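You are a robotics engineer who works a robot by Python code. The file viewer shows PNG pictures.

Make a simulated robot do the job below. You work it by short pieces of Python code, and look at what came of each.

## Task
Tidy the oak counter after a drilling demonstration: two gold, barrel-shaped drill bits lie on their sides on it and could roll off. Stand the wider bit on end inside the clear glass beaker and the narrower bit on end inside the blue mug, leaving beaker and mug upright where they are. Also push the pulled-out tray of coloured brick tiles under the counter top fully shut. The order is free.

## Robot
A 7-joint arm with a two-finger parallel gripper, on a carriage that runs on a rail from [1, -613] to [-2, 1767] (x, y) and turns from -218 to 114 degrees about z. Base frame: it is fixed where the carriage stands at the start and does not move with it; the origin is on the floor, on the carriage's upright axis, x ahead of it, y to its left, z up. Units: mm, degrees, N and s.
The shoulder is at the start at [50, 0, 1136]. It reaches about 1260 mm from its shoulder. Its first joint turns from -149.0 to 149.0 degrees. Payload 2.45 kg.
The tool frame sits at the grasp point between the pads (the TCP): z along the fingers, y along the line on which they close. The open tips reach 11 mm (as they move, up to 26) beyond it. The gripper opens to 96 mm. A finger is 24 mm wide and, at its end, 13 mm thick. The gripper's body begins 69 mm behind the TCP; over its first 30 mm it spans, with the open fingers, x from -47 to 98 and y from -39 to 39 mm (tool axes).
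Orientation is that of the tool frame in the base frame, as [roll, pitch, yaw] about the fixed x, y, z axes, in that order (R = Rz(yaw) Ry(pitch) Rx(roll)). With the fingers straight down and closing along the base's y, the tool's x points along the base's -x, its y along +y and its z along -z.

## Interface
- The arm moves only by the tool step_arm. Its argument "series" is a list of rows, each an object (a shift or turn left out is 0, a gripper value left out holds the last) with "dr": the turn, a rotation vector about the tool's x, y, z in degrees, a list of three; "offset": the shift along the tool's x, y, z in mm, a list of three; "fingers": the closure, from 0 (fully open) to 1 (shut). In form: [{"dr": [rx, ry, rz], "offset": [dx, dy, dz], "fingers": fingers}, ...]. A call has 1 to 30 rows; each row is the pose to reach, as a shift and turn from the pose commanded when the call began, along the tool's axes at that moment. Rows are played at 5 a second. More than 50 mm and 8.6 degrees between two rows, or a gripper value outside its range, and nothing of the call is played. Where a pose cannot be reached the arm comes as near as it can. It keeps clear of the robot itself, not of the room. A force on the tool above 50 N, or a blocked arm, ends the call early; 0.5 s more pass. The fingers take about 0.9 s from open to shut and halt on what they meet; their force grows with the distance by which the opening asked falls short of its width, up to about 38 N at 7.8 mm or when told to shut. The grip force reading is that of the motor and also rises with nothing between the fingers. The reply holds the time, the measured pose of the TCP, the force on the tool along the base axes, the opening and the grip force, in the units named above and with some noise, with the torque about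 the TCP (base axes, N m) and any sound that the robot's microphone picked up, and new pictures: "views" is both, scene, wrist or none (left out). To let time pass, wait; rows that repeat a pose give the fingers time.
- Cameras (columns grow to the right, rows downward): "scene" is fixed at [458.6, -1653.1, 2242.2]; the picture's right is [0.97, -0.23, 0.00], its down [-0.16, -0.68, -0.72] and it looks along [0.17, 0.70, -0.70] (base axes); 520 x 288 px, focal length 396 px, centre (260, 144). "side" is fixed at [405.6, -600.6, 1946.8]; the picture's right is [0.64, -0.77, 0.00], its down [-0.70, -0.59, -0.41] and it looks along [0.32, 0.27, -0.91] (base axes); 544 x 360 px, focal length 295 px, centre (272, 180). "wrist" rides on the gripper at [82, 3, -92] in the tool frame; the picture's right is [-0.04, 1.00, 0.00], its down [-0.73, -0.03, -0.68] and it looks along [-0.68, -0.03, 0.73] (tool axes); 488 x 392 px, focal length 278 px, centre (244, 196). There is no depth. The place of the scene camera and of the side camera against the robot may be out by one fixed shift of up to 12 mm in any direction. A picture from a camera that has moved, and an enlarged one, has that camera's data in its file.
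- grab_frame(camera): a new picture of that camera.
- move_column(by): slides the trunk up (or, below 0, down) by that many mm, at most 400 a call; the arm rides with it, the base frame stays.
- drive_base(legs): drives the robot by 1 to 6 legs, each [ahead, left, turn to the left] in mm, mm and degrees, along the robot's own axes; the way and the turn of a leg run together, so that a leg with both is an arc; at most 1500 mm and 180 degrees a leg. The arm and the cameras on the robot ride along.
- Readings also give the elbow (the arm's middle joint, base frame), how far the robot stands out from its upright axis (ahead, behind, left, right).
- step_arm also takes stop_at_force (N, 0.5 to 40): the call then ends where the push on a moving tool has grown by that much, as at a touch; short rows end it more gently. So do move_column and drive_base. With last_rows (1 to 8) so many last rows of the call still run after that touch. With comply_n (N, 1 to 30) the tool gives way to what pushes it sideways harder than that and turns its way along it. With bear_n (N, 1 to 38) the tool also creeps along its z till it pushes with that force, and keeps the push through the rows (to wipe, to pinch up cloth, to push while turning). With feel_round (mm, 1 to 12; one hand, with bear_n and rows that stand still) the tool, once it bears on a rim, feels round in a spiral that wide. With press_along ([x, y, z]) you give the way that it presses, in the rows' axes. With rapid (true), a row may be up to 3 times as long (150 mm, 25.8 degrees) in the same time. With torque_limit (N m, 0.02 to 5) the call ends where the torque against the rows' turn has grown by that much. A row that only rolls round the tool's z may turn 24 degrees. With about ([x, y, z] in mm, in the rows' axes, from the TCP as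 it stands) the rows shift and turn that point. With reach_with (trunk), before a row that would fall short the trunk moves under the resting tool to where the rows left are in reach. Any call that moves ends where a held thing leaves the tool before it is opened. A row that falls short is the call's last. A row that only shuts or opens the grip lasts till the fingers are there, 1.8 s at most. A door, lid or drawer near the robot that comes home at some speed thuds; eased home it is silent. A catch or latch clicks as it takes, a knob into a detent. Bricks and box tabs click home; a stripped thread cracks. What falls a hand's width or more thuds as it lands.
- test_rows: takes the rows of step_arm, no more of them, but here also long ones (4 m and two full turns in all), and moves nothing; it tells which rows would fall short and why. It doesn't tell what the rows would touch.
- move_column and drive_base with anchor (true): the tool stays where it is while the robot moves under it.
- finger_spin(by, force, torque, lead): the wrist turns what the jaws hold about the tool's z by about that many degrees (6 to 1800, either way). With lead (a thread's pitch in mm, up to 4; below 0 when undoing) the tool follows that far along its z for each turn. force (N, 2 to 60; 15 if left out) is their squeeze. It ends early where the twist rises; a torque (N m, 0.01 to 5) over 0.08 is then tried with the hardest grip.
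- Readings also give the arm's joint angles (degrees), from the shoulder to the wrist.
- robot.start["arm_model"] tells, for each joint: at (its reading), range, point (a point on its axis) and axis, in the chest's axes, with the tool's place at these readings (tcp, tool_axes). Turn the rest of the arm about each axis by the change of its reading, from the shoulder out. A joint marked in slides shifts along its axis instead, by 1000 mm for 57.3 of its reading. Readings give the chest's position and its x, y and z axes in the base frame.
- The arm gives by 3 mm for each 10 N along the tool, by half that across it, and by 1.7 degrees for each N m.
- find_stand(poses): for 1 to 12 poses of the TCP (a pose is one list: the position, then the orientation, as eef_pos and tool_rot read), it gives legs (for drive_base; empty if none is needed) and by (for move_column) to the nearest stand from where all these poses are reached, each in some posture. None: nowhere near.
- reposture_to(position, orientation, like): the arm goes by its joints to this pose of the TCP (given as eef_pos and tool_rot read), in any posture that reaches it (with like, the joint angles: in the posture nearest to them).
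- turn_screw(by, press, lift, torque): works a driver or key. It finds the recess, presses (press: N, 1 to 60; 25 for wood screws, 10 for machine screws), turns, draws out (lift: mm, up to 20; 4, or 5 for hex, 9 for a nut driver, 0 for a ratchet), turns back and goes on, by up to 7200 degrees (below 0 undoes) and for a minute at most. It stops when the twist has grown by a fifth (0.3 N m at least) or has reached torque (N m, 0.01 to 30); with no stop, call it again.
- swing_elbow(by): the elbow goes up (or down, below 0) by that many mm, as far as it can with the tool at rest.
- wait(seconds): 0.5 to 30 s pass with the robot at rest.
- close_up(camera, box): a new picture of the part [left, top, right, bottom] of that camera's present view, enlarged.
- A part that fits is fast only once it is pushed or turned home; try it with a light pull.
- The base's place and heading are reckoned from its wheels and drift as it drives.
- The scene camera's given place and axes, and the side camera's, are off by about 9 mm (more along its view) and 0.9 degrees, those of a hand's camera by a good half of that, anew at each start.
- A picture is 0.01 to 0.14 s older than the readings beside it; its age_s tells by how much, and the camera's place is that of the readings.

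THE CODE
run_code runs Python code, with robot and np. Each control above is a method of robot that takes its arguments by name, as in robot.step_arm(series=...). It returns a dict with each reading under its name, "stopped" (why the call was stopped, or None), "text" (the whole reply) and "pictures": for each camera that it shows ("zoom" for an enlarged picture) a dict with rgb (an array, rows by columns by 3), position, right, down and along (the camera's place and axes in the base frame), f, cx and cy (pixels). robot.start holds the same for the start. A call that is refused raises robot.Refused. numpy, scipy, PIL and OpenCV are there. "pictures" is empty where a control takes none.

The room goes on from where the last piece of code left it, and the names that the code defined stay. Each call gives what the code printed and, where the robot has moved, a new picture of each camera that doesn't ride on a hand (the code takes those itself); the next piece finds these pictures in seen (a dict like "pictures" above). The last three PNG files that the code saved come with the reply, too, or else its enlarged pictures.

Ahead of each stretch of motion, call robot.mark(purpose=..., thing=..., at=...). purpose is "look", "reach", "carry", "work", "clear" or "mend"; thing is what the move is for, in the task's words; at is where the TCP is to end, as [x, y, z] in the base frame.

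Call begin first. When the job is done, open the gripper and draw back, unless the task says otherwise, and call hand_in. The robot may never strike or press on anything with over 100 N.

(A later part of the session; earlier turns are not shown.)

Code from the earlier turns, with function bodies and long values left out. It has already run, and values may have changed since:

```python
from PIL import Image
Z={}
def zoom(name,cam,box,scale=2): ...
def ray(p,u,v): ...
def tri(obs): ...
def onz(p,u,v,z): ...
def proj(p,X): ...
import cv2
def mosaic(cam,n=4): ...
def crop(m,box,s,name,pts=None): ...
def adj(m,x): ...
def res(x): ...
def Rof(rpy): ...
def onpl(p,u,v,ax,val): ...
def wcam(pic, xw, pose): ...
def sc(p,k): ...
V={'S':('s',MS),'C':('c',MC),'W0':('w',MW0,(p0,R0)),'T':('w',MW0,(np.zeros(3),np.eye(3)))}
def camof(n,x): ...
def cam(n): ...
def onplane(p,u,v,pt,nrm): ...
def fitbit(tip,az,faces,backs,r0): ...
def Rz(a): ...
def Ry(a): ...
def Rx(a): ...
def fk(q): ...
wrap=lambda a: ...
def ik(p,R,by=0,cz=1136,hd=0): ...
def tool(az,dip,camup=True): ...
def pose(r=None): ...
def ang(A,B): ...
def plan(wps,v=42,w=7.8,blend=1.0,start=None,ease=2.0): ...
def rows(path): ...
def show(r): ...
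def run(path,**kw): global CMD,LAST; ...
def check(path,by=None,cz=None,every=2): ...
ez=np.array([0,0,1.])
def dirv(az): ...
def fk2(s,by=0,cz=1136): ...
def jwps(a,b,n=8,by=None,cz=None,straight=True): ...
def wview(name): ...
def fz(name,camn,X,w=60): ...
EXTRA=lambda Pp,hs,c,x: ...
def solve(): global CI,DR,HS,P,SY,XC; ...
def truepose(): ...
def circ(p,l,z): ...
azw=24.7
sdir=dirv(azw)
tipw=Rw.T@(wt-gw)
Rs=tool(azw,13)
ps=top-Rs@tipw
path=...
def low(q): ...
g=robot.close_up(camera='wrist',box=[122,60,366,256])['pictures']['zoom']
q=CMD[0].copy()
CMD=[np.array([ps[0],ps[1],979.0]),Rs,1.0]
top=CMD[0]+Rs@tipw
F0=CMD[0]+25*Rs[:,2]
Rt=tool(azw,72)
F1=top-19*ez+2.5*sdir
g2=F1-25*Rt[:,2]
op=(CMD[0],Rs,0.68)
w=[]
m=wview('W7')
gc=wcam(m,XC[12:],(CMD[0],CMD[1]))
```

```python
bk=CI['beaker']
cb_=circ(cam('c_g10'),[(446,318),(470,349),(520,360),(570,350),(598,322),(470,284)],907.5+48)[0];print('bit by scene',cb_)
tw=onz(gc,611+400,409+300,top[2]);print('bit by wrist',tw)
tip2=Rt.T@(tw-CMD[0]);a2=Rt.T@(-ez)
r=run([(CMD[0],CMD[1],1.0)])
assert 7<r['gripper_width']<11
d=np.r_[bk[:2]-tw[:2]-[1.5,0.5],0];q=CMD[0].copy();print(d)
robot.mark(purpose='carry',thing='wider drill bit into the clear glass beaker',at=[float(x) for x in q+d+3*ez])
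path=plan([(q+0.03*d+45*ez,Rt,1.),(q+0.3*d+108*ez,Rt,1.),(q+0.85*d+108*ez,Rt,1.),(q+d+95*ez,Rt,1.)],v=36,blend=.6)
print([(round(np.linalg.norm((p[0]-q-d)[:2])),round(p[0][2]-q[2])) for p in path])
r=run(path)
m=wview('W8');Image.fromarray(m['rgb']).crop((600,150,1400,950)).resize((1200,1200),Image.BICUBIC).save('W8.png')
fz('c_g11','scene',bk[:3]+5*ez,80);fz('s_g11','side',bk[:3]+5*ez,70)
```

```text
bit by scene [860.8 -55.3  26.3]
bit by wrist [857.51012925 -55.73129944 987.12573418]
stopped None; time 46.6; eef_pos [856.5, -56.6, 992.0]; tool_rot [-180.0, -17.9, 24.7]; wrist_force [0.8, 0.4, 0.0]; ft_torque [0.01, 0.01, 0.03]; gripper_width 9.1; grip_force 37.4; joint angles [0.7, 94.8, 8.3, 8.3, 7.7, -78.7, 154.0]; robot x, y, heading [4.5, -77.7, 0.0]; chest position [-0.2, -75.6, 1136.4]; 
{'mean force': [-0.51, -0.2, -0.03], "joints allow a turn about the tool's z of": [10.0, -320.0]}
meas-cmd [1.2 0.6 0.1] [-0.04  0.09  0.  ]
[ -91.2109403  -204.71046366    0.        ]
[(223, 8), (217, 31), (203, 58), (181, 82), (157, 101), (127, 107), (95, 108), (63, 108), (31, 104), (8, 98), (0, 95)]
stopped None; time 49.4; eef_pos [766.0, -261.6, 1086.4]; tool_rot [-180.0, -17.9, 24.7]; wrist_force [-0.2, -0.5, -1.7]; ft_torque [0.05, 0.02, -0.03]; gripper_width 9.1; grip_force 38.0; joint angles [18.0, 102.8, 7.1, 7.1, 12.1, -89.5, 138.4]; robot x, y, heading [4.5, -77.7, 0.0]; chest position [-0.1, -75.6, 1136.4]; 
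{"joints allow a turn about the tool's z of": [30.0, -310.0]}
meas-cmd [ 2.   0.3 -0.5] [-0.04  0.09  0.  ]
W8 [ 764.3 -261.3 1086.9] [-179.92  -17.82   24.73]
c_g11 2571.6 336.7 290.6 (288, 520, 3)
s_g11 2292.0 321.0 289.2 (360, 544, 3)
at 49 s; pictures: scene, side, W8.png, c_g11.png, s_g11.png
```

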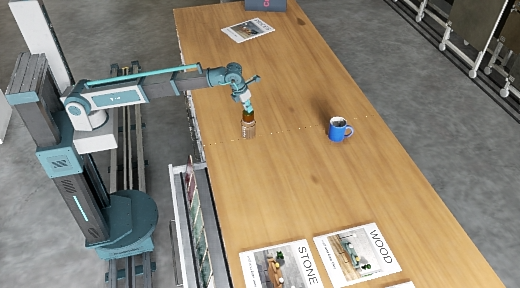

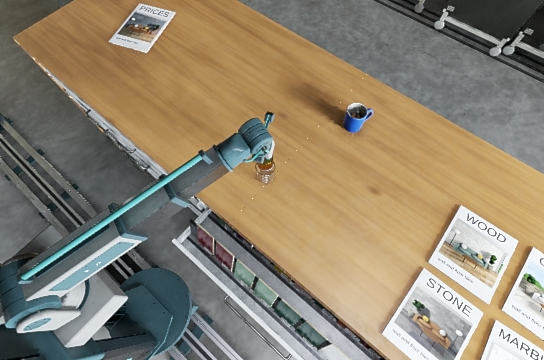

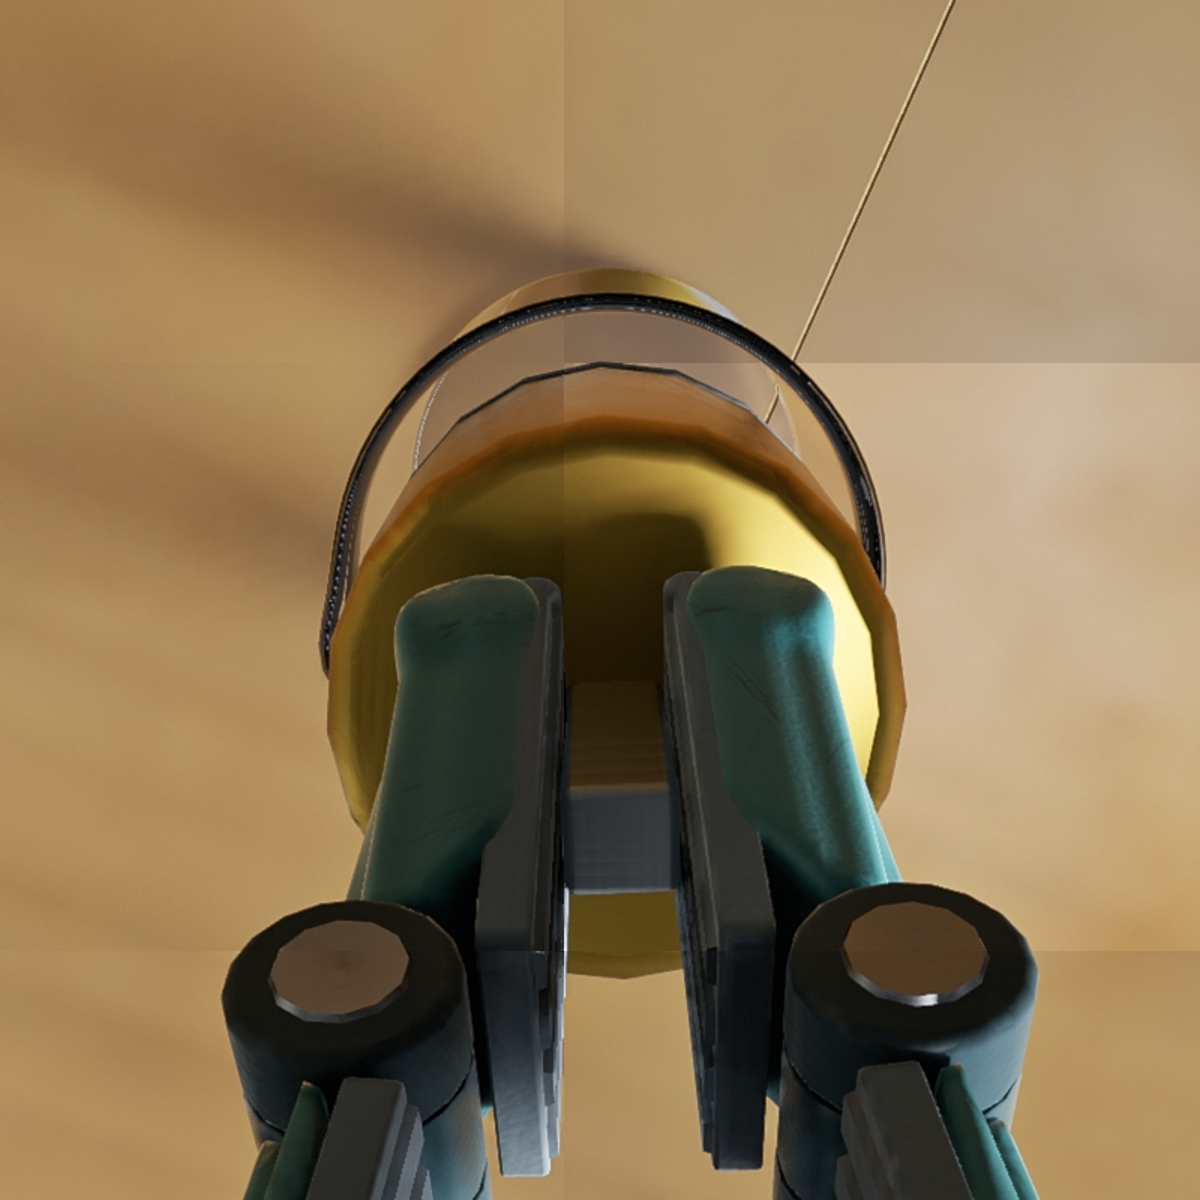

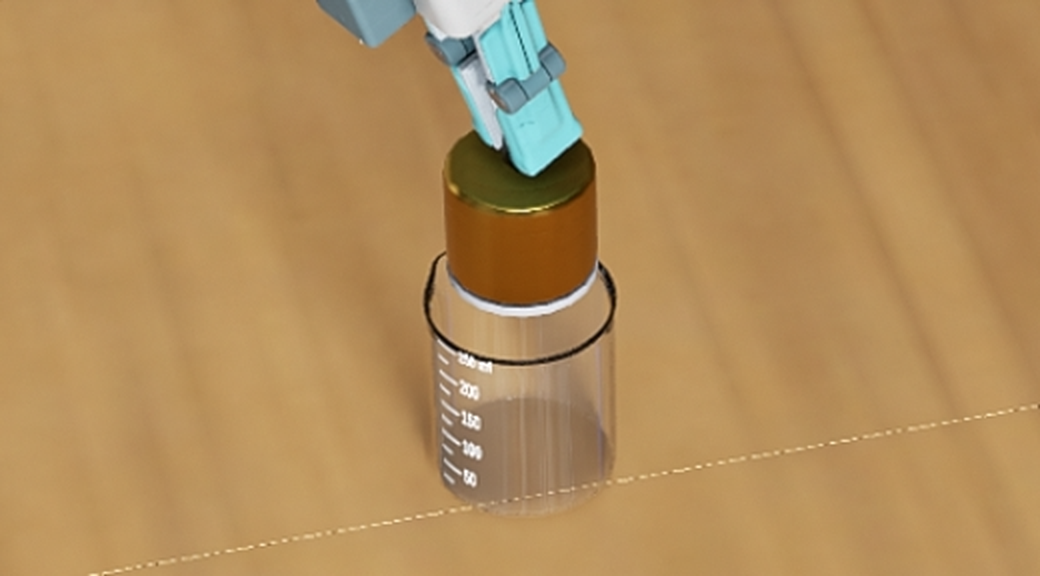

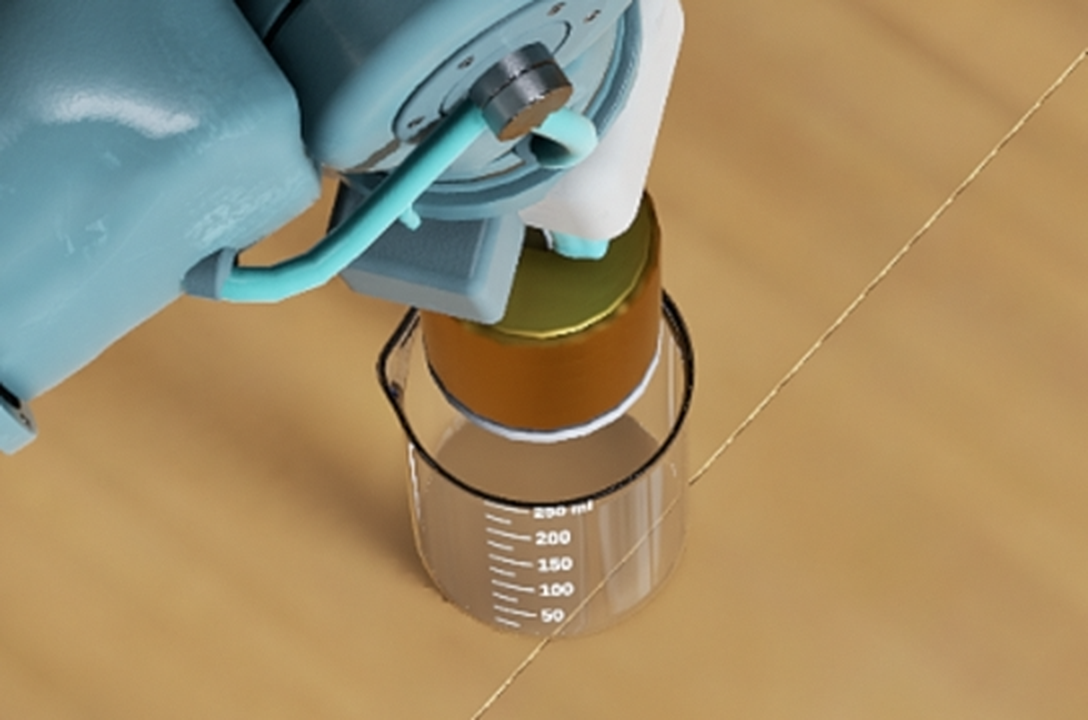

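```python
c8=cam('W8');p8,R8=V['W8'][2]
f8=lambda l:[(600+u/1.5,150+v/1.5) for u,v in l]
print('rim wrist',circ(c8,f8([(345,520),(385,420),(480,335),(610,300),(740,335),(830,420),(872,540)]),988)[0],'bit',(p8+R8@(tip2+79.2*a2)).round(1))
print('bit edge',onz(c8,*f8([(603,362)])[0],1002.5)-27.5*sdir)
zb=1002.3
print('scene',circ(cam('c_g11'),[(450,280),(480,306),(523,317),(570,306),(597,275)],zb)[0],circ(cam('c_g11'),[(428,310),(460,349),(522,363),(585,345),(614,300),(603,267)],988.1)[0])
print('side',circ(cam('s_g11'),[(429,370),(470,422),(545,443),(620,418),(658,360)],zb)[0],circ(cam('s_g11'),[(415,447),(470,493),(535,506),(620,486),(680,420),(690,360),(668,300)],988.1)[0])
```

```text
rim wrist [ 765.1 -260.5   33.9] bit [ 766.3 -259.8 1002.9]
bit edge [ 766.02000371 -260.47048361 1002.5       ]
scene [ 769.9 -259.2   27.2] [ 768.1 -260.6   34.4]
side [ 768.8 -259.1   27.2] [ 767.  -259.4   34.9]
at 49 s; pictures: none, as the robot has not moved
```

```python
q=CMD[0]+[-1.4,-0.6,0]
r=run(plan([(q-8*ez,Rt,1.),(q-82*ez,Rt,1.)],v=13,blend=.3))
assert not r['stopped'] and np.linalg.norm(r['wrist_force'])<4
qb=CMD[0].copy()
r=run([(qb-d*ez,Rt,1.0) for d in(3,5.5,7.5,9,10.5,12,13.5,15)],stop_at_force=3)
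g=robot.close_up(camera='wrist',box=[122,50,366,246])['pictures']['zoom'];Image.fromarray(g['rgb']).resize((976,784)).save('tmp.png')
fz('c_g12','scene',bk[:3]+5*ez,80)
```

```text
stopped None; time 51.6; eef_pos [764.4, -263.3, 1004.2]; tool_rot [-180.0, -17.8, 24.7]; wrist_force [-0.5, 0.3, -0.5]; ft_torque [-0.01, 0.0, 0.0]; gripper_width 9.1; grip_force 38.0; joint angles [18.2, 96.2, 6.7, 6.7, 12.2, -83.1, 136.9]; robot x, y, heading [4.5, -77.7, 0.0]; chest position [-0.1, -75.6, 1136.4]; 
{"joints allow a turn about the tool's z of": [30.0, -310.0]}
meas-cmd [ 1.8 -0.8 -0.7] [-0.08  0.18  0.  ]
time: 53.3
eef_pos: [763.9, -263.4, 996.1]
tool_rot: [-180.0, -17.8, 24.7]
wrist_force: [0.6, -0.3, -1.6]
ft_torque: [0.02, -0.04, -0.01]
gripper_width: 9.1
grip_force: 38.0
joint angles: [18.2, 95.6, 6.6, 6.6, 12.2, -82.5, 136.8]
elbow: [608.6, -263.8, 1194.4]
joints allow a turn about the tool's z of: [30.0, -310.0]
trunk travel left (down, up): [-641.0, 69.0]
robot x, y, heading: [4.5, -77.7, 0.0]
stands out: [833.0, 218.0, 2053.0, 748.0]
chest position: [-0.1, -75.6, 1136.4]
chest axes: [[1.0, -0.0013, -0.0001], [0.0013, 1.0, 0.0], [0.0001, 0.0, 1.0]]
stopped in row 6: the force on the tool changed by as much as was asked; the commanded pose now lies on the row's line, as far along as the tool got
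stopped stopped in row 6: the force on the tool changed by as much as was asked; the commanded pose now lies on the row's line, as far along as the tool got; time 53.3; eef_pos [763.9, -263.4, 996.1]; tool_rot [-180.0, -17.8, 24.7]; wrist_force [0.6, -0.3, -1.6]; ft_torque [0.02, -0.04, -0.01]; gripper_width 9.1; grip_force 38.0; joint angles [18.2, 95.6, 6.6, 6.6, 12.2, -82.5, 136.8]; robot x, y, heading [4.5, -77.7, 0.0]; chest position [-0.1, -75.6, 1136.4]; 
{"joints allow a turn about the tool's z of": [30.0, -310.0], 'stopped in row 6': "the force on the tool changed by as much as was asked; the commanded pose now lies on the row's line, as far along as the tool got"}
meas-cmd [0. 0. 0.] [0. 0. 0.]
c_g12 2571.6 336.7 290.6 (288, 520, 3)
at 53 s; pictures: scene, side, tmp.png, c_g12.png
```

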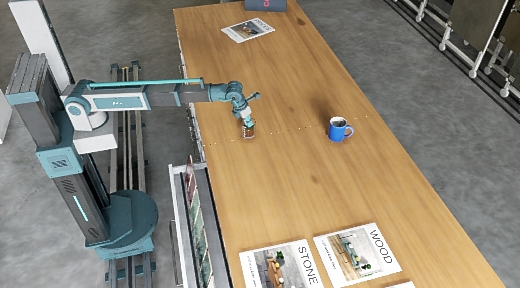

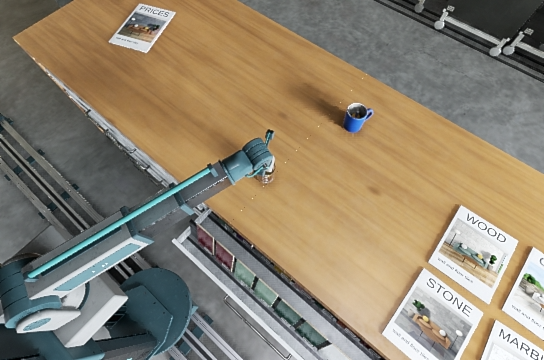

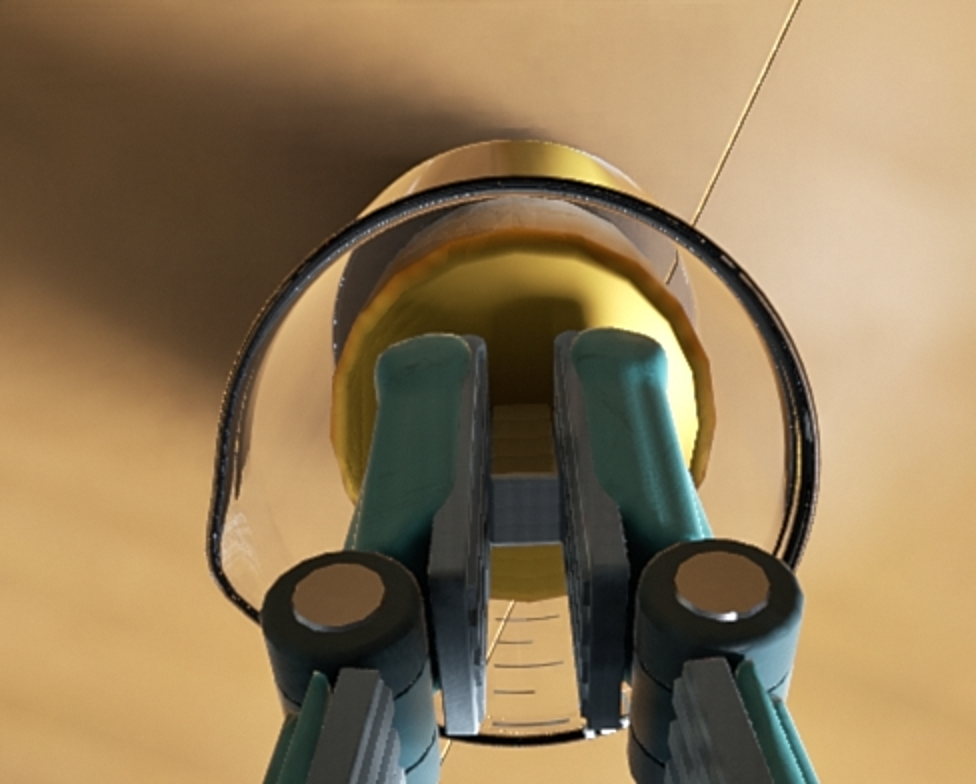

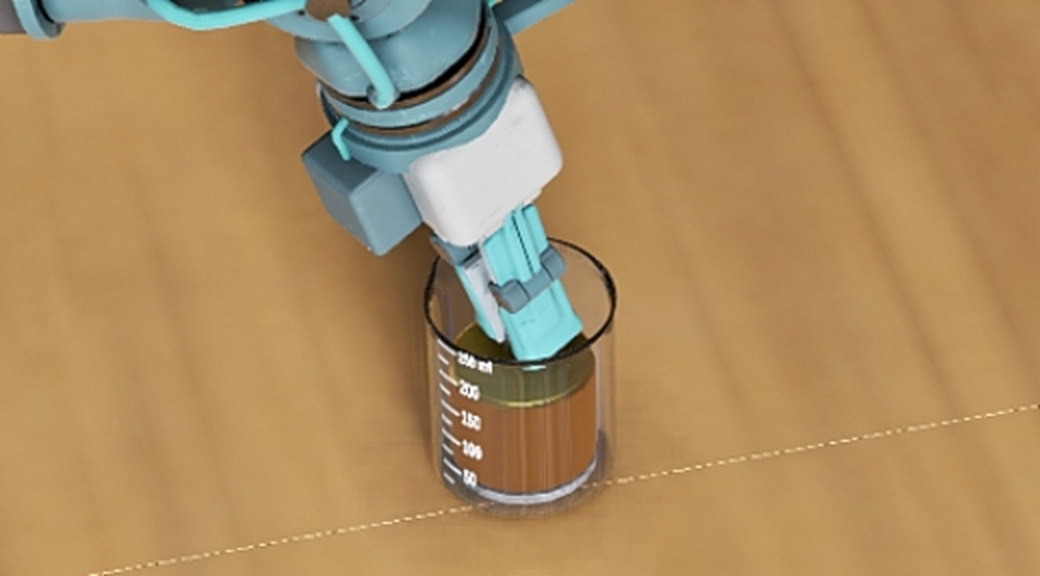

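```python
S=cam('S');C=cam('C')
print('handle bends',tri([(S,900,1203),(C,682,886)]),tri([(S,1148,1434),(C,708,1141)]))
print('upper handle bends',tri([(S,521,609),(C,743,387)]),tri([(S,345,454),(C,719,265)]))
print('PINE',tri([(S,1310,1253),(cam('W0'),1045,173)]))
zoom('s_t2','side',[150,165,270,245]);V['s_t2']=('s',sc(Z['s_t2'],2))
zoom('c_t2','scene',[140,125,250,186]);V['c_t2']=('c',sc(Z['c_t2'],2))
zoom('s_t3','side',[190,255,349,360]);V['s_t3']=('s',sc(Z['s_t3'],2))
```

```text
handle bends (array([ 315. , -389.3,  523.7]), [0.7, 0.7]) (array([ 314.3, -739.7,  517.3]), [3.2, 3.2])
upper handle bends (array([514.3, 388.6, 711. ]), [1.5, 1.5]) (array([516.2, 745.5, 709.7]), [1.8, 1.8])
PINE (array([ 566.1, -770.9,  502.9]), [0.2, 0.2])
s_t2 1327.2 551.0 67.5 (360, 544, 3)
c_t2 1867.9 566.9 89.7 (288, 520, 3)
s_t3 1009.1 280.6 -255.8 (360, 544, 3)
at 53 s; pictures: s_t2.png, c_t2.png, s_t3.png
```

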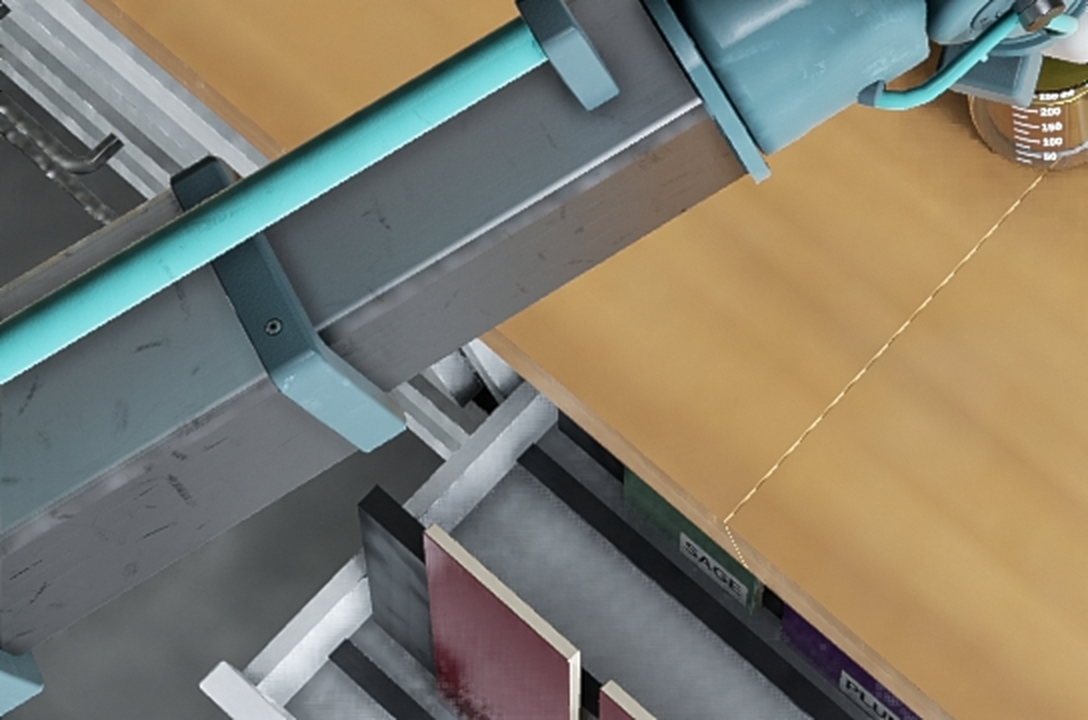

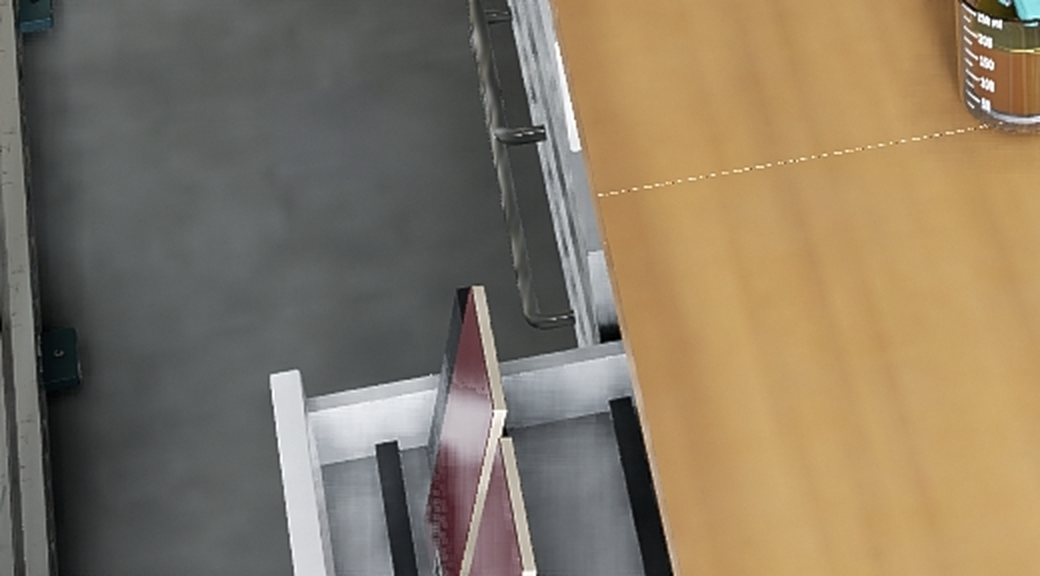

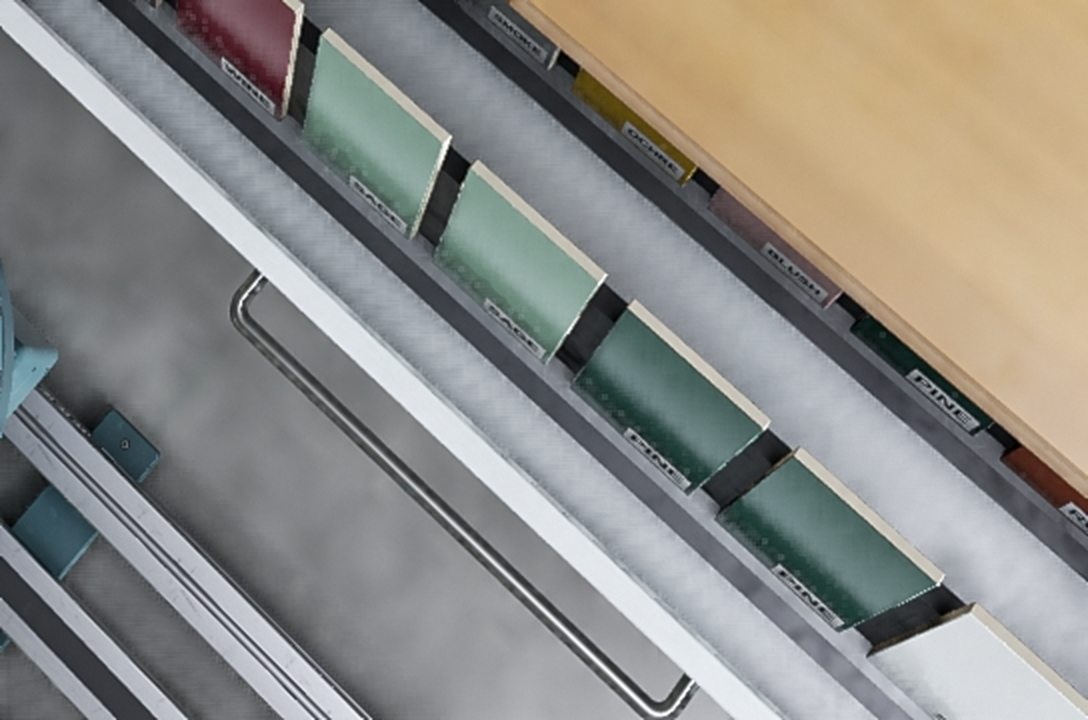

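```python
print(tri([(cam('s_t2'),199,685),(cam('c_t2'),270,374)]))
CMD=[np.array([qb[0],qb[1],996.0]),Rt,1.0]
op=(CMD[0]-0.6*ez,Rt,0.8)
Rp=tool(0,60);t0=np.array([270,-565,520.])
up=(CMD[0]+[-12,-8,70],Rt,0.8)
path=plan([([600,-420,1070],tool(15,68),.8),([400,-545,960],tool(5,62),.85),([272,-565,700],Rp,.95),(t0,Rp,.95)],start=up,v=46,blend=1.6,ease=1.5);check(path)
print([(q[0]+q[1]@[110,0,-90]).round(0).tolist() for q in path[::2]])
print(robot.test_rows(series=rows([op,up]+path+[(t0+[240,0,0],Rp,.95)]))['text'])
```

```text
(array([344.9, -23.1, 562.5]), [0.2, 0.2])
23 rows
0 [ 740. -281. 1066.] [ 0.29  0.13 -0.95] [ 20. 101. 684.  13. -88. 137.] 0.8
2 [ 678. -342. 1067.] [ 0.32  0.12 -0.94] [ 27. 102. 644.  15. -88. 134.] 0.8
4 [ 616. -399. 1061.] [ 0.35  0.1  -0.93] [ 35. 102. 612.  17. -88. 130.] 0.8
6 [ 551. -449. 1040.] [ 0.39  0.09 -0.92] [ 43. 100. 581.  19. -87. 125.] 0.81
8 [ 485. -491. 1005.] [ 0.42  0.07 -0.9 ] [ 51.  97. 554.  22. -84. 119.] 0.83
10 [ 424. -526.  960.] [ 0.45  0.05 -0.89] [ 59.  92. 537.  25. -81. 113.] 0.85
12 [ 374. -546.  899.] [ 0.47  0.03 -0.88] [ 65.  85. 529.  27. -76. 106.] 0.87
14 [ 334. -555.  824.] [ 0.48  0.02 -0.87] [ 70.  77. 530.  30. -70.  99.] 0.9
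16 [ 299. -561.  746.] [ 0.49  0.01 -0.87] [ 74.  68. 546.  32. -64.  92.] 0.93
18 [ 278. -564.  663.] [ 0.5   0.   -0.87] [ 76.  60. 579.  35. -58.  85.] 0.95
20 [ 271. -565.  578.] [ 0.5   0.   -0.87] [ 77.  54. 624.  38. -53.  80.] 0.95
22 [ 270. -565.  520.] [ 0.5   0.   -0.87] [ 77.  49. 660.  40. -50.  76.] 0.95
[[810.0, -250.0, 1186.0], [747.0, -316.0, 1189.0], [682.0, -380.0, 1185.0], [614.0, -434.0, 1166.0], [545.0, -481.0, 1134.0], [480.0, -520.0, 1091.0], [428.0, -542.0, 1030.0], [386.0, -553.0, 956.0], [351.0, -560.0, 878.0], [329.0, -564.0, 796.0], [322.0, -565.0, 711.0], [320.0, -565.0, 653.0]]
every row is in reach
at 53 s; pictures: scene, side
```

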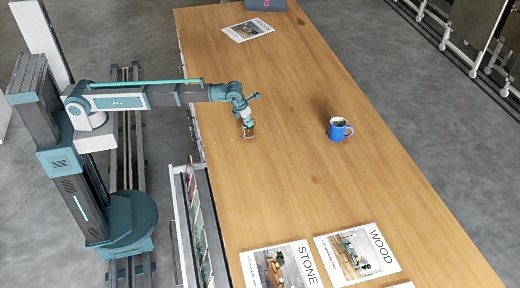

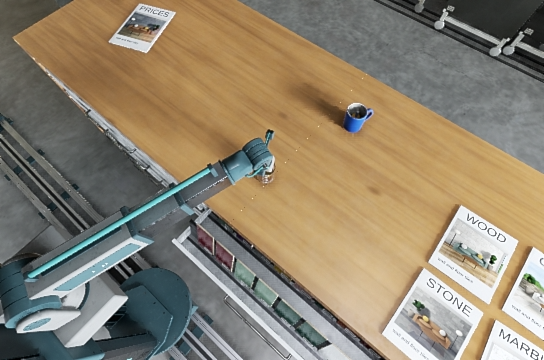

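```python
robot.mark(purpose='clear',thing='wider drill bit in the beaker',at=[float(x) for x in up[0]])
r=run([op,(op[0]+8*ez,Rt,.8),(op[0]+28*ez,Rt,.8),(op[0]+[-2,-1,52],Rt,.8),up])
assert not r['stopped'] and r['gripper_width']>15
robot.mark(purpose='reach',thing='tray of brick tiles',at=[float(x) for x in t0])
r=run(path)
m=wview('W9');Image.fromarray(m['rgb']).resize((1220,980),Image.LANCZOS).save('W9.png')
print(proj(cam('W9'),[[315,-500,520],[315,-630,520],[345,-565,560]])*0.625)
fz('c_g13','scene',bk[:3]-30*ez,70)
```

```text
stopped None; time 55.1; eef_pos [750.4, -272.7, 1064.9]; tool_rot [-180.0, -17.8, 24.7]; wrist_force [0.0, -0.1, 0.8]; ft_torque [0.0, 0.03, -0.06]; gripper_width 19.2; grip_force 0.1; joint angles [19.2, 101.4, 6.6, 6.6, 12.3, -88.4, 137.0]; robot x, y, heading [4.5, -77.7, 0.0]; chest position [-0.1, -75.5, 1136.4]; 
{"joints allow a turn about the tool's z of": [30.0, -310.0]}
meas-cmd [-0.2 -2.2 -1.1] [-0.08  0.18  0.  ]
stopped None; time 60.3; eef_pos [269.9, -567.6, 522.1]; tool_rot [-179.9, -30.1, 0.3]; wrist_force [-0.6, 0.0, -0.2]; ft_torque [-0.04, 0.04, 0.01]; gripper_width 6.3; grip_force 0.0; joint angles [77.1, 49.8, 5.8, 5.8, 39.6, -50.2, 76.5]; robot x, y, heading [4.5, -77.7, 0.0]; chest position [-0.2, -75.6, 1136.4]; 
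{"joints allow a turn about the tool's z of": [90.0, -250.0]}
meas-cmd [-0.1 -2.6  2.1] [ 0.09 -0.1   0.35]
W9 [ 269.5 -565.7  521.5] [-179.74  -30.      0.16]
[[ 236.68810686  209.56491657]
 [1024.90852702  177.97342513]
 [ 612.56988278 -207.66259845]]
c_g13 2936.7 346.1 270.2 (288, 520, 3)
at 60 s; pictures: scene, side, W9.png, c_g13.png
```

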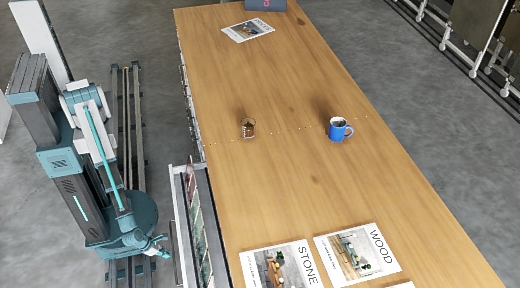

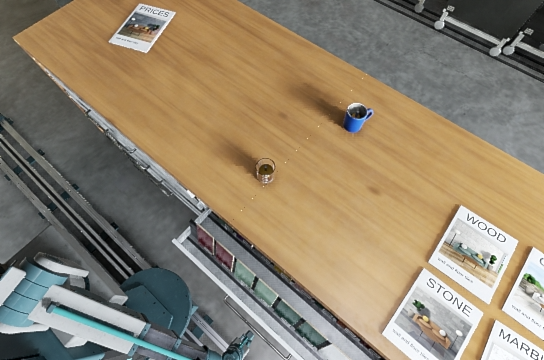

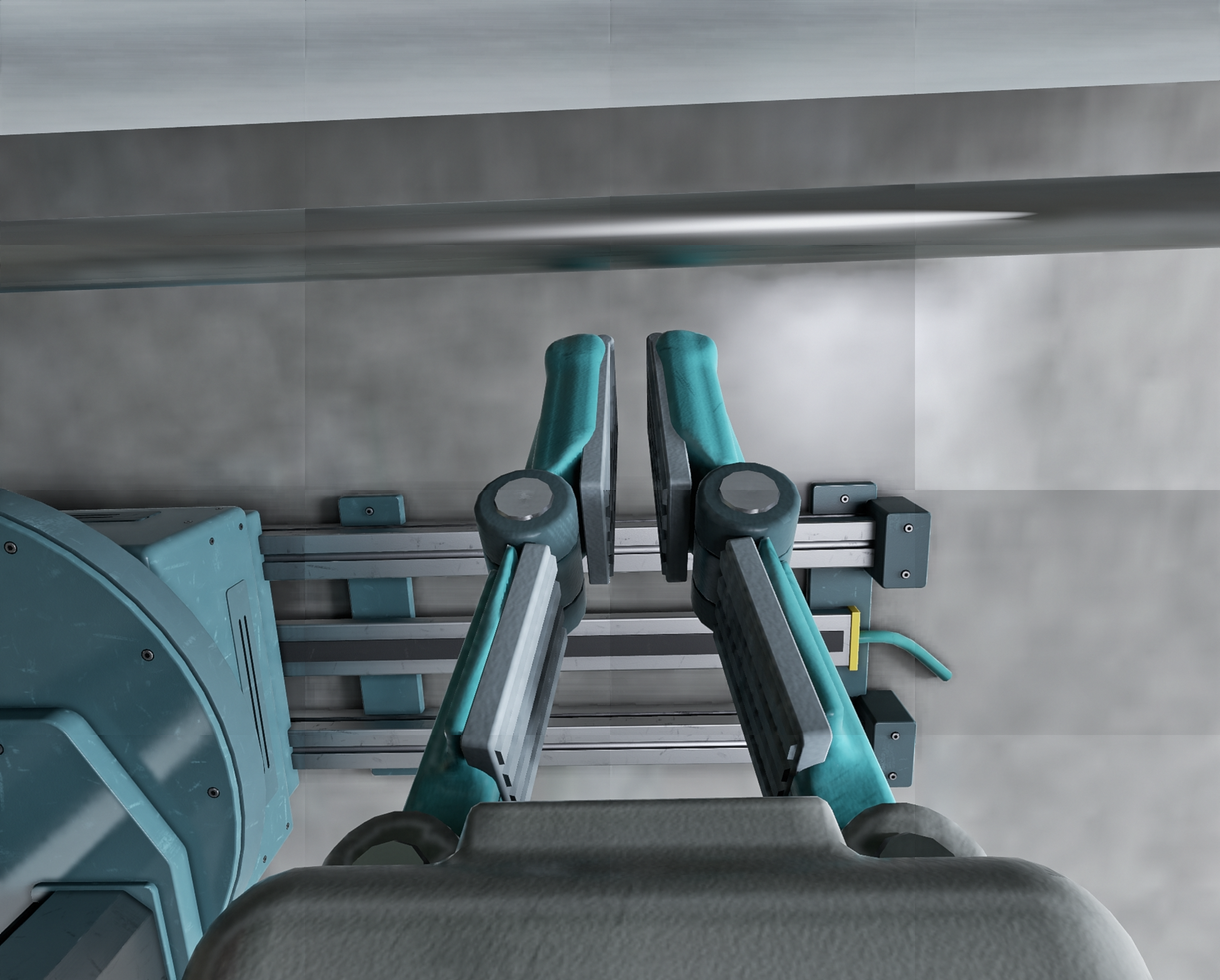

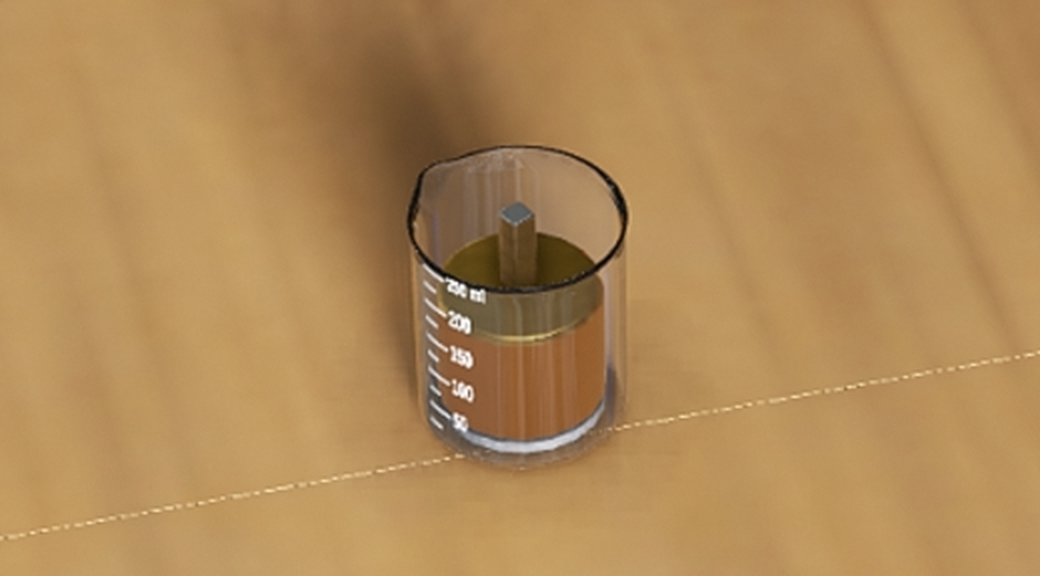

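```python
robot.mark(purpose='work',thing='tray of brick tiles, pushed shut',at=[492.,-565.,518.])
st=[7,7,5,5,7,10]+[13]*9+[12,10,8,6,5];xs_=np.cumsum(st);print(xs_[-1])
q=CMD[0].copy()
r=run([(q+[x,0,-min(3,x/4)],Rp,.95) for x in xs_])
g=robot.grab_frame(camera='wrist')['pictures']['wrist'];Image.fromarray(g['rgb']).resize((976,784)).save('tmp.png')
zoom('s_t2','side',[150,165,330,284])
```

```text
199
stopped None; time 64.7; eef_pos [467.5, -566.2, 517.5]; tool_rot [-179.9, -29.8, 0.1]; wrist_force [-5.0, 0.4, -3.9]; ft_torque [-0.03, 0.02, -0.02]; gripper_width 5.9; grip_force 0.0; joint angles [57.6, 53.4, 7.5, 7.5, 37.9, -43.2, 96.5]; robot x, y, heading [4.5, -77.7, 0.0]; chest position [-0.2, -75.7, 1136.4]; 
{"joints allow a turn about the tool's z of": [70.0, -270.0]}
meas-cmd [-1.5 -1.2  0.5] [0.09 0.2  0.15]
s_t2 891.3 368.7 45.5 (360, 544, 3)
at 65 s; pictures: scene, side, tmp.png, s_t2.png
```

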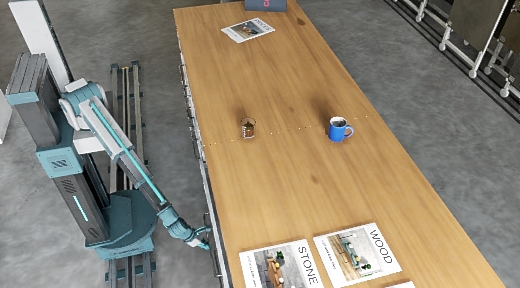

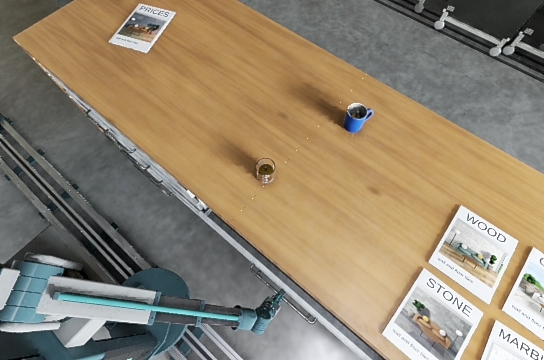

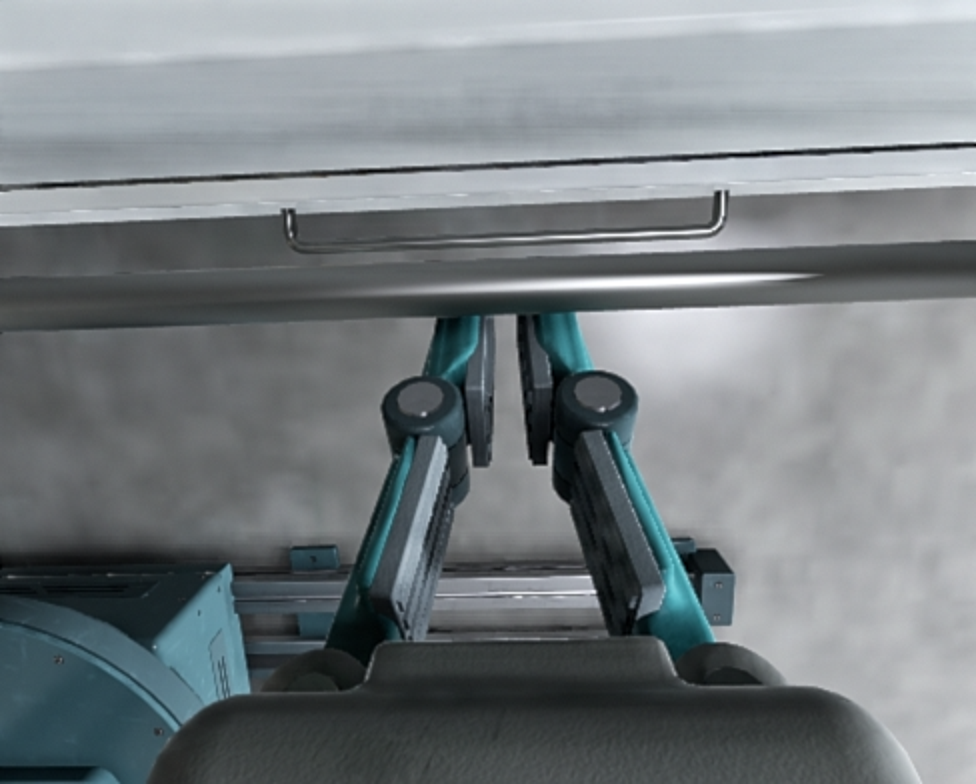

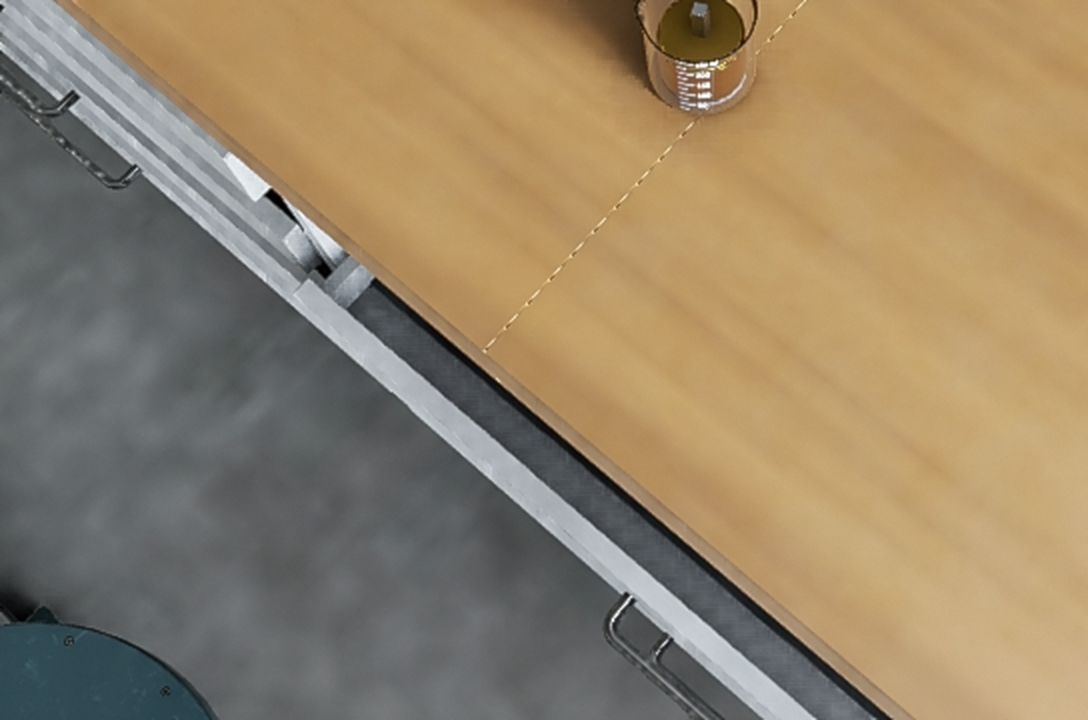

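```python
q=CMD[0].copy()
r=run([(q+[x,0,0],Rp,.95) for x in(4,8,12,16,19,22,24,26,28,30,32,34,36,38,40)],stop_at_force=12)
g=robot.grab_frame(camera='wrist')['pictures']['wrist'];Image.fromarray(g['rgb']).resize((976,784)).save('tmp.png')
zoom('s_t2','side',[170,180,245,230]);V['s_t2']=('s',sc(Z['s_t2'],2))
zoom('c_t2','scene',[160,120,246,168]);V['c_t2']=('c',sc(Z['c_t2'],2))
```

```text
time: 67.4
eef_pos: [492.2, -565.1, 518.1]
tool_rot: [180.0, -29.7, 0.0]
wrist_force: [-2.6, -0.4, -0.6]
ft_torque: [0.02, 0.03, -0.01]
gripper_width: 5.9
grip_force: 0.1
joint angles: [55.6, 54.1, 7.8, 7.8, 37.0, -42.7, 99.1]
elbow: [340.3, -499.0, 766.4]
joints allow a turn about the tool's z of: [70.0, -270.0]
trunk travel left (down, up): [-641.0, 69.0]
robot x, y, heading: [4.5, -77.7, 0.1]
stands out: [533.0, 219.0, 2053.0, 748.0]
chest position: [-0.3, -75.7, 1136.5]
chest axes: [[1.0, -0.0008, 0.0001], [0.0008, 1.0, 0.0001], [-0.0001, -0.0001, 1.0]]
heard: thud
stopped in row 11: the force on the tool changed by as much as was asked; the commanded pose now lies on the row's line, as far along as the tool got
stopped stopped in row 11: the force on the tool changed by as much as was asked; the commanded pose now lies on the row's line, as far along as the tool got; time 67.4; eef_pos [492.2, -565.1, 518.1]; tool_rot [180.0, -29.7, 0.0]; wrist_force [-2.6, -0.4, -0.6]; ft_torque [0.02, 0.03, -0.01]; gripper_width 5.9; grip_force 0.1; joint angles [55.6, 54.1, 7.8, 7.8, 37.0, -42.7, 99.1]; robot x, y, heading [4.5, -77.7, 0.1]; chest position [-0.3, -75.7, 1136.5]; 
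{"joints allow a turn about the tool's z of": [70.0, -270.0], 'heard': 'thud', 'stopped in row 11': "the force on the tool changed by as much as was asked; the commanded pose now lies on the row's line, as far along as the tool got"}
meas-cmd [0. 0. 0.] [0. 0. 0.]
s_t2 2123.5 736.4 0.0 (360, 544, 3)
c_t2 2373.8 602.0 144.0 (288, 520, 3)
at 67 s; pictures: scene, side, tmp.png, s_t2.png, c_t2.png
```

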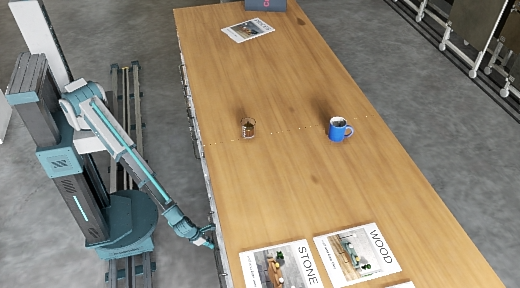

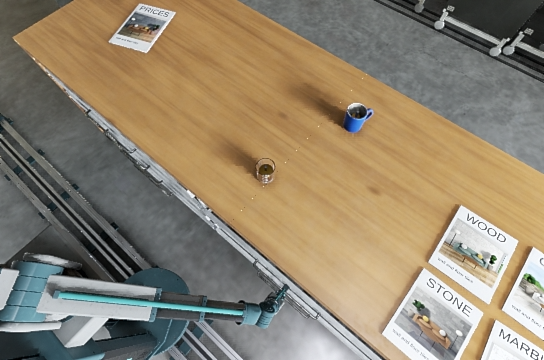

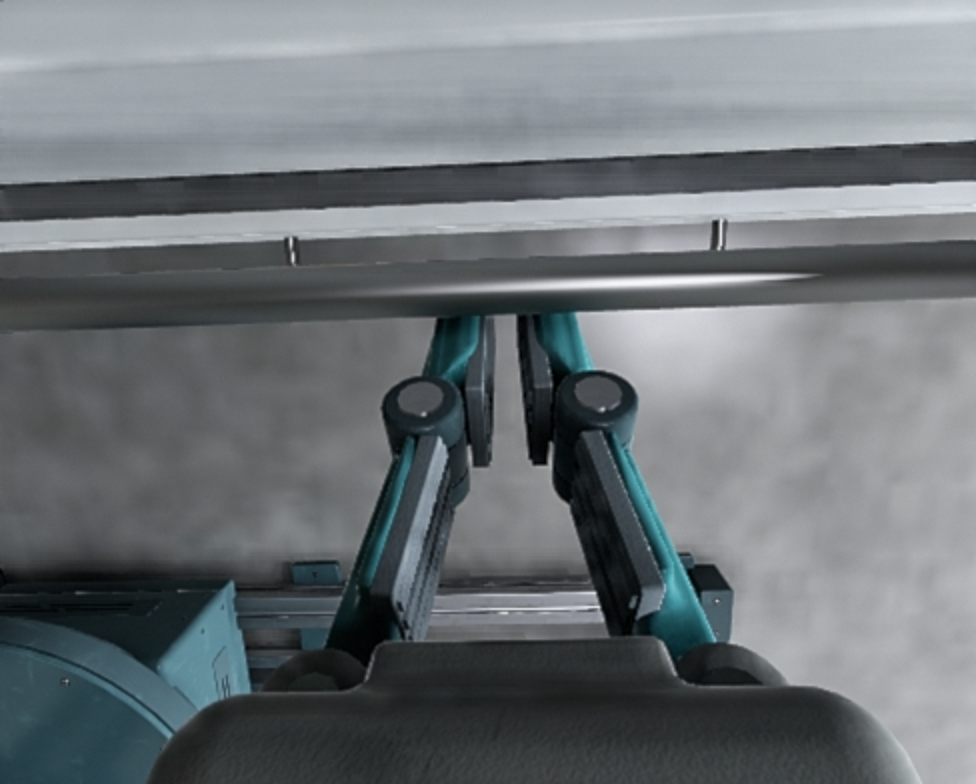

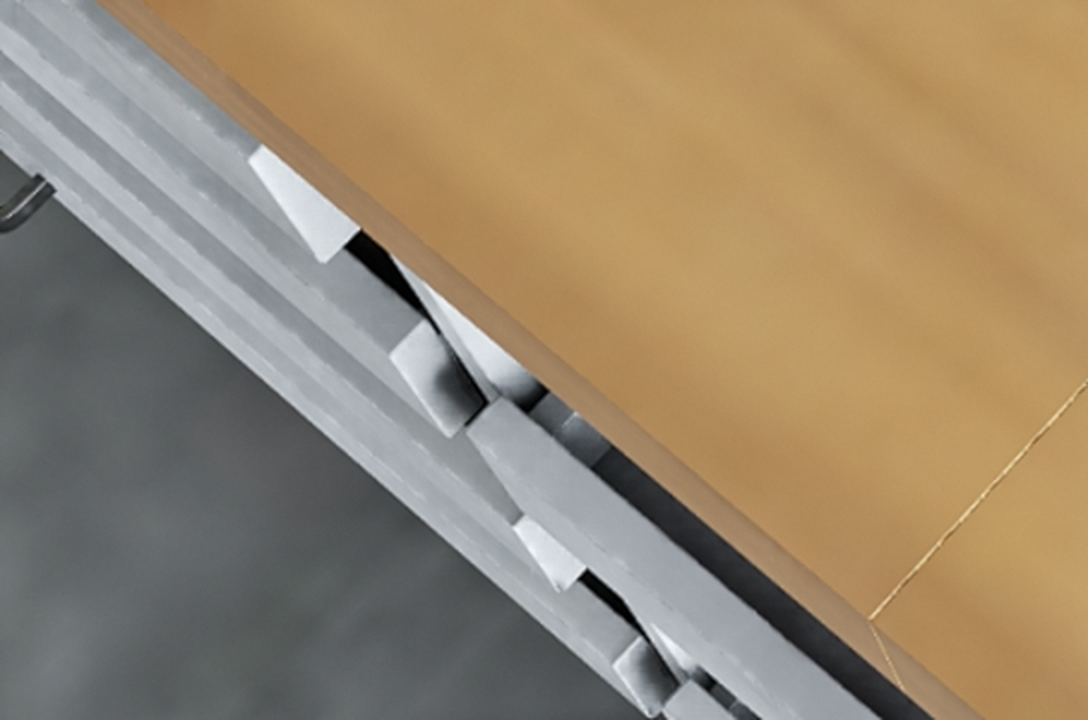

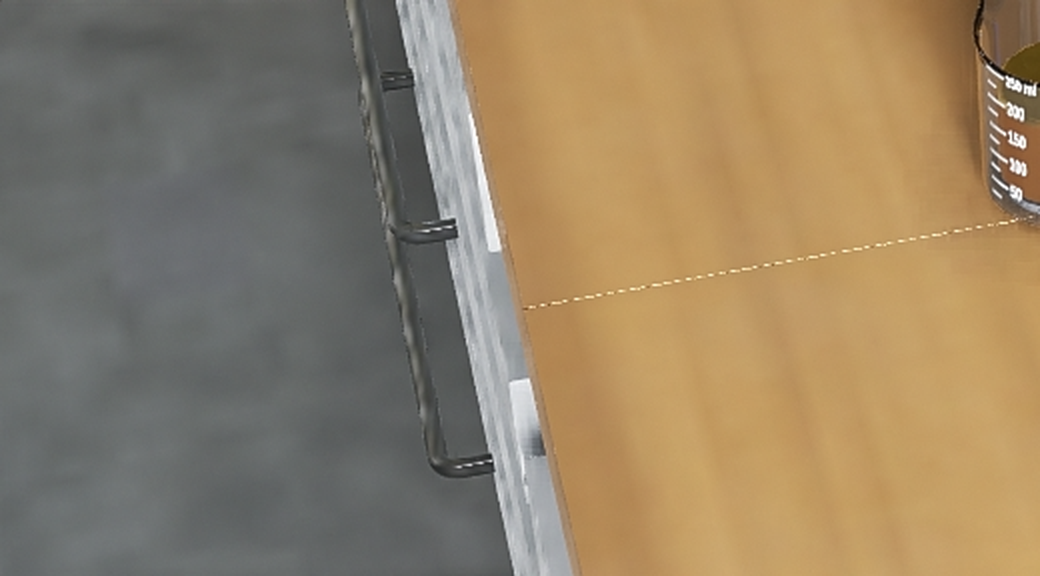

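```python
print('this tray',onz(cam('s_t2'),466,429,562).round(1),'lower tray',onpl(cam('s_t2'),662,712,1,-23))
q=CMD[0].copy();e=np.array([340,-565,660.])
robot.mark(purpose='clear',thing='tray of brick tiles',at=[float(x) for x in e])
path=plan([(q+[-35,0,12],Rp,.95),(e,tool(0,22),0.0)],v=36,blend=.6)
print(robot.test_rows(series=rows(path))['text'])
r=run(path)
g=robot.grab_frame(camera='wrist')['pictures']['wrist'];Image.fromarray(g['rgb']).resize((976,784)).save('tmp.png')
a=robot.close_up(camera='side',box=[357-24,117-17,357+27,117+17])['pictures']['zoom']['rgb'];b=robot.close_up(camera='side',box=[265-24,171-16,265+24,171+16])['pictures']['zoom']['rgb']
Image.fromarray(np.vstack([np.hstack([Z['s_m6']['rgb'],Z['s_b6']['rgb']]),np.hstack([a,b])])).save('cmp.png')
zoom('s_t4','side',[170,180,245,230])
```

```text
this tray [545.4 -22.7 562. ] lower tray [544.5 -23.  194.9]
every row is in reach
stopped None; time 69.6; eef_pos [339.0, -564.8, 659.1]; tool_rot [179.8, -68.5, 0.2]; wrist_force [-0.7, 0.1, -1.0]; ft_torque [0.03, -0.02, 0.0]; gripper_width 95.5; grip_force 0.1; joint angles [79.8, 51.4, 5.0, 5.0, 78.6, -69.0, 55.4]; robot x, y, heading [4.5, -77.7, 0.0]; chest position [-0.2, -75.6, 1136.4]; 
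{"joints allow a turn about the tool's z of": [110.0, -220.0]}
meas-cmd [-1.   0.2 -0.9] [-0.07 -0.5   0.01]
s_t4 2123.5 736.4 0.0 (360, 544, 3)
at 70 s; pictures: scene, side, tmp.png, cmp.png, s_t4.png
```

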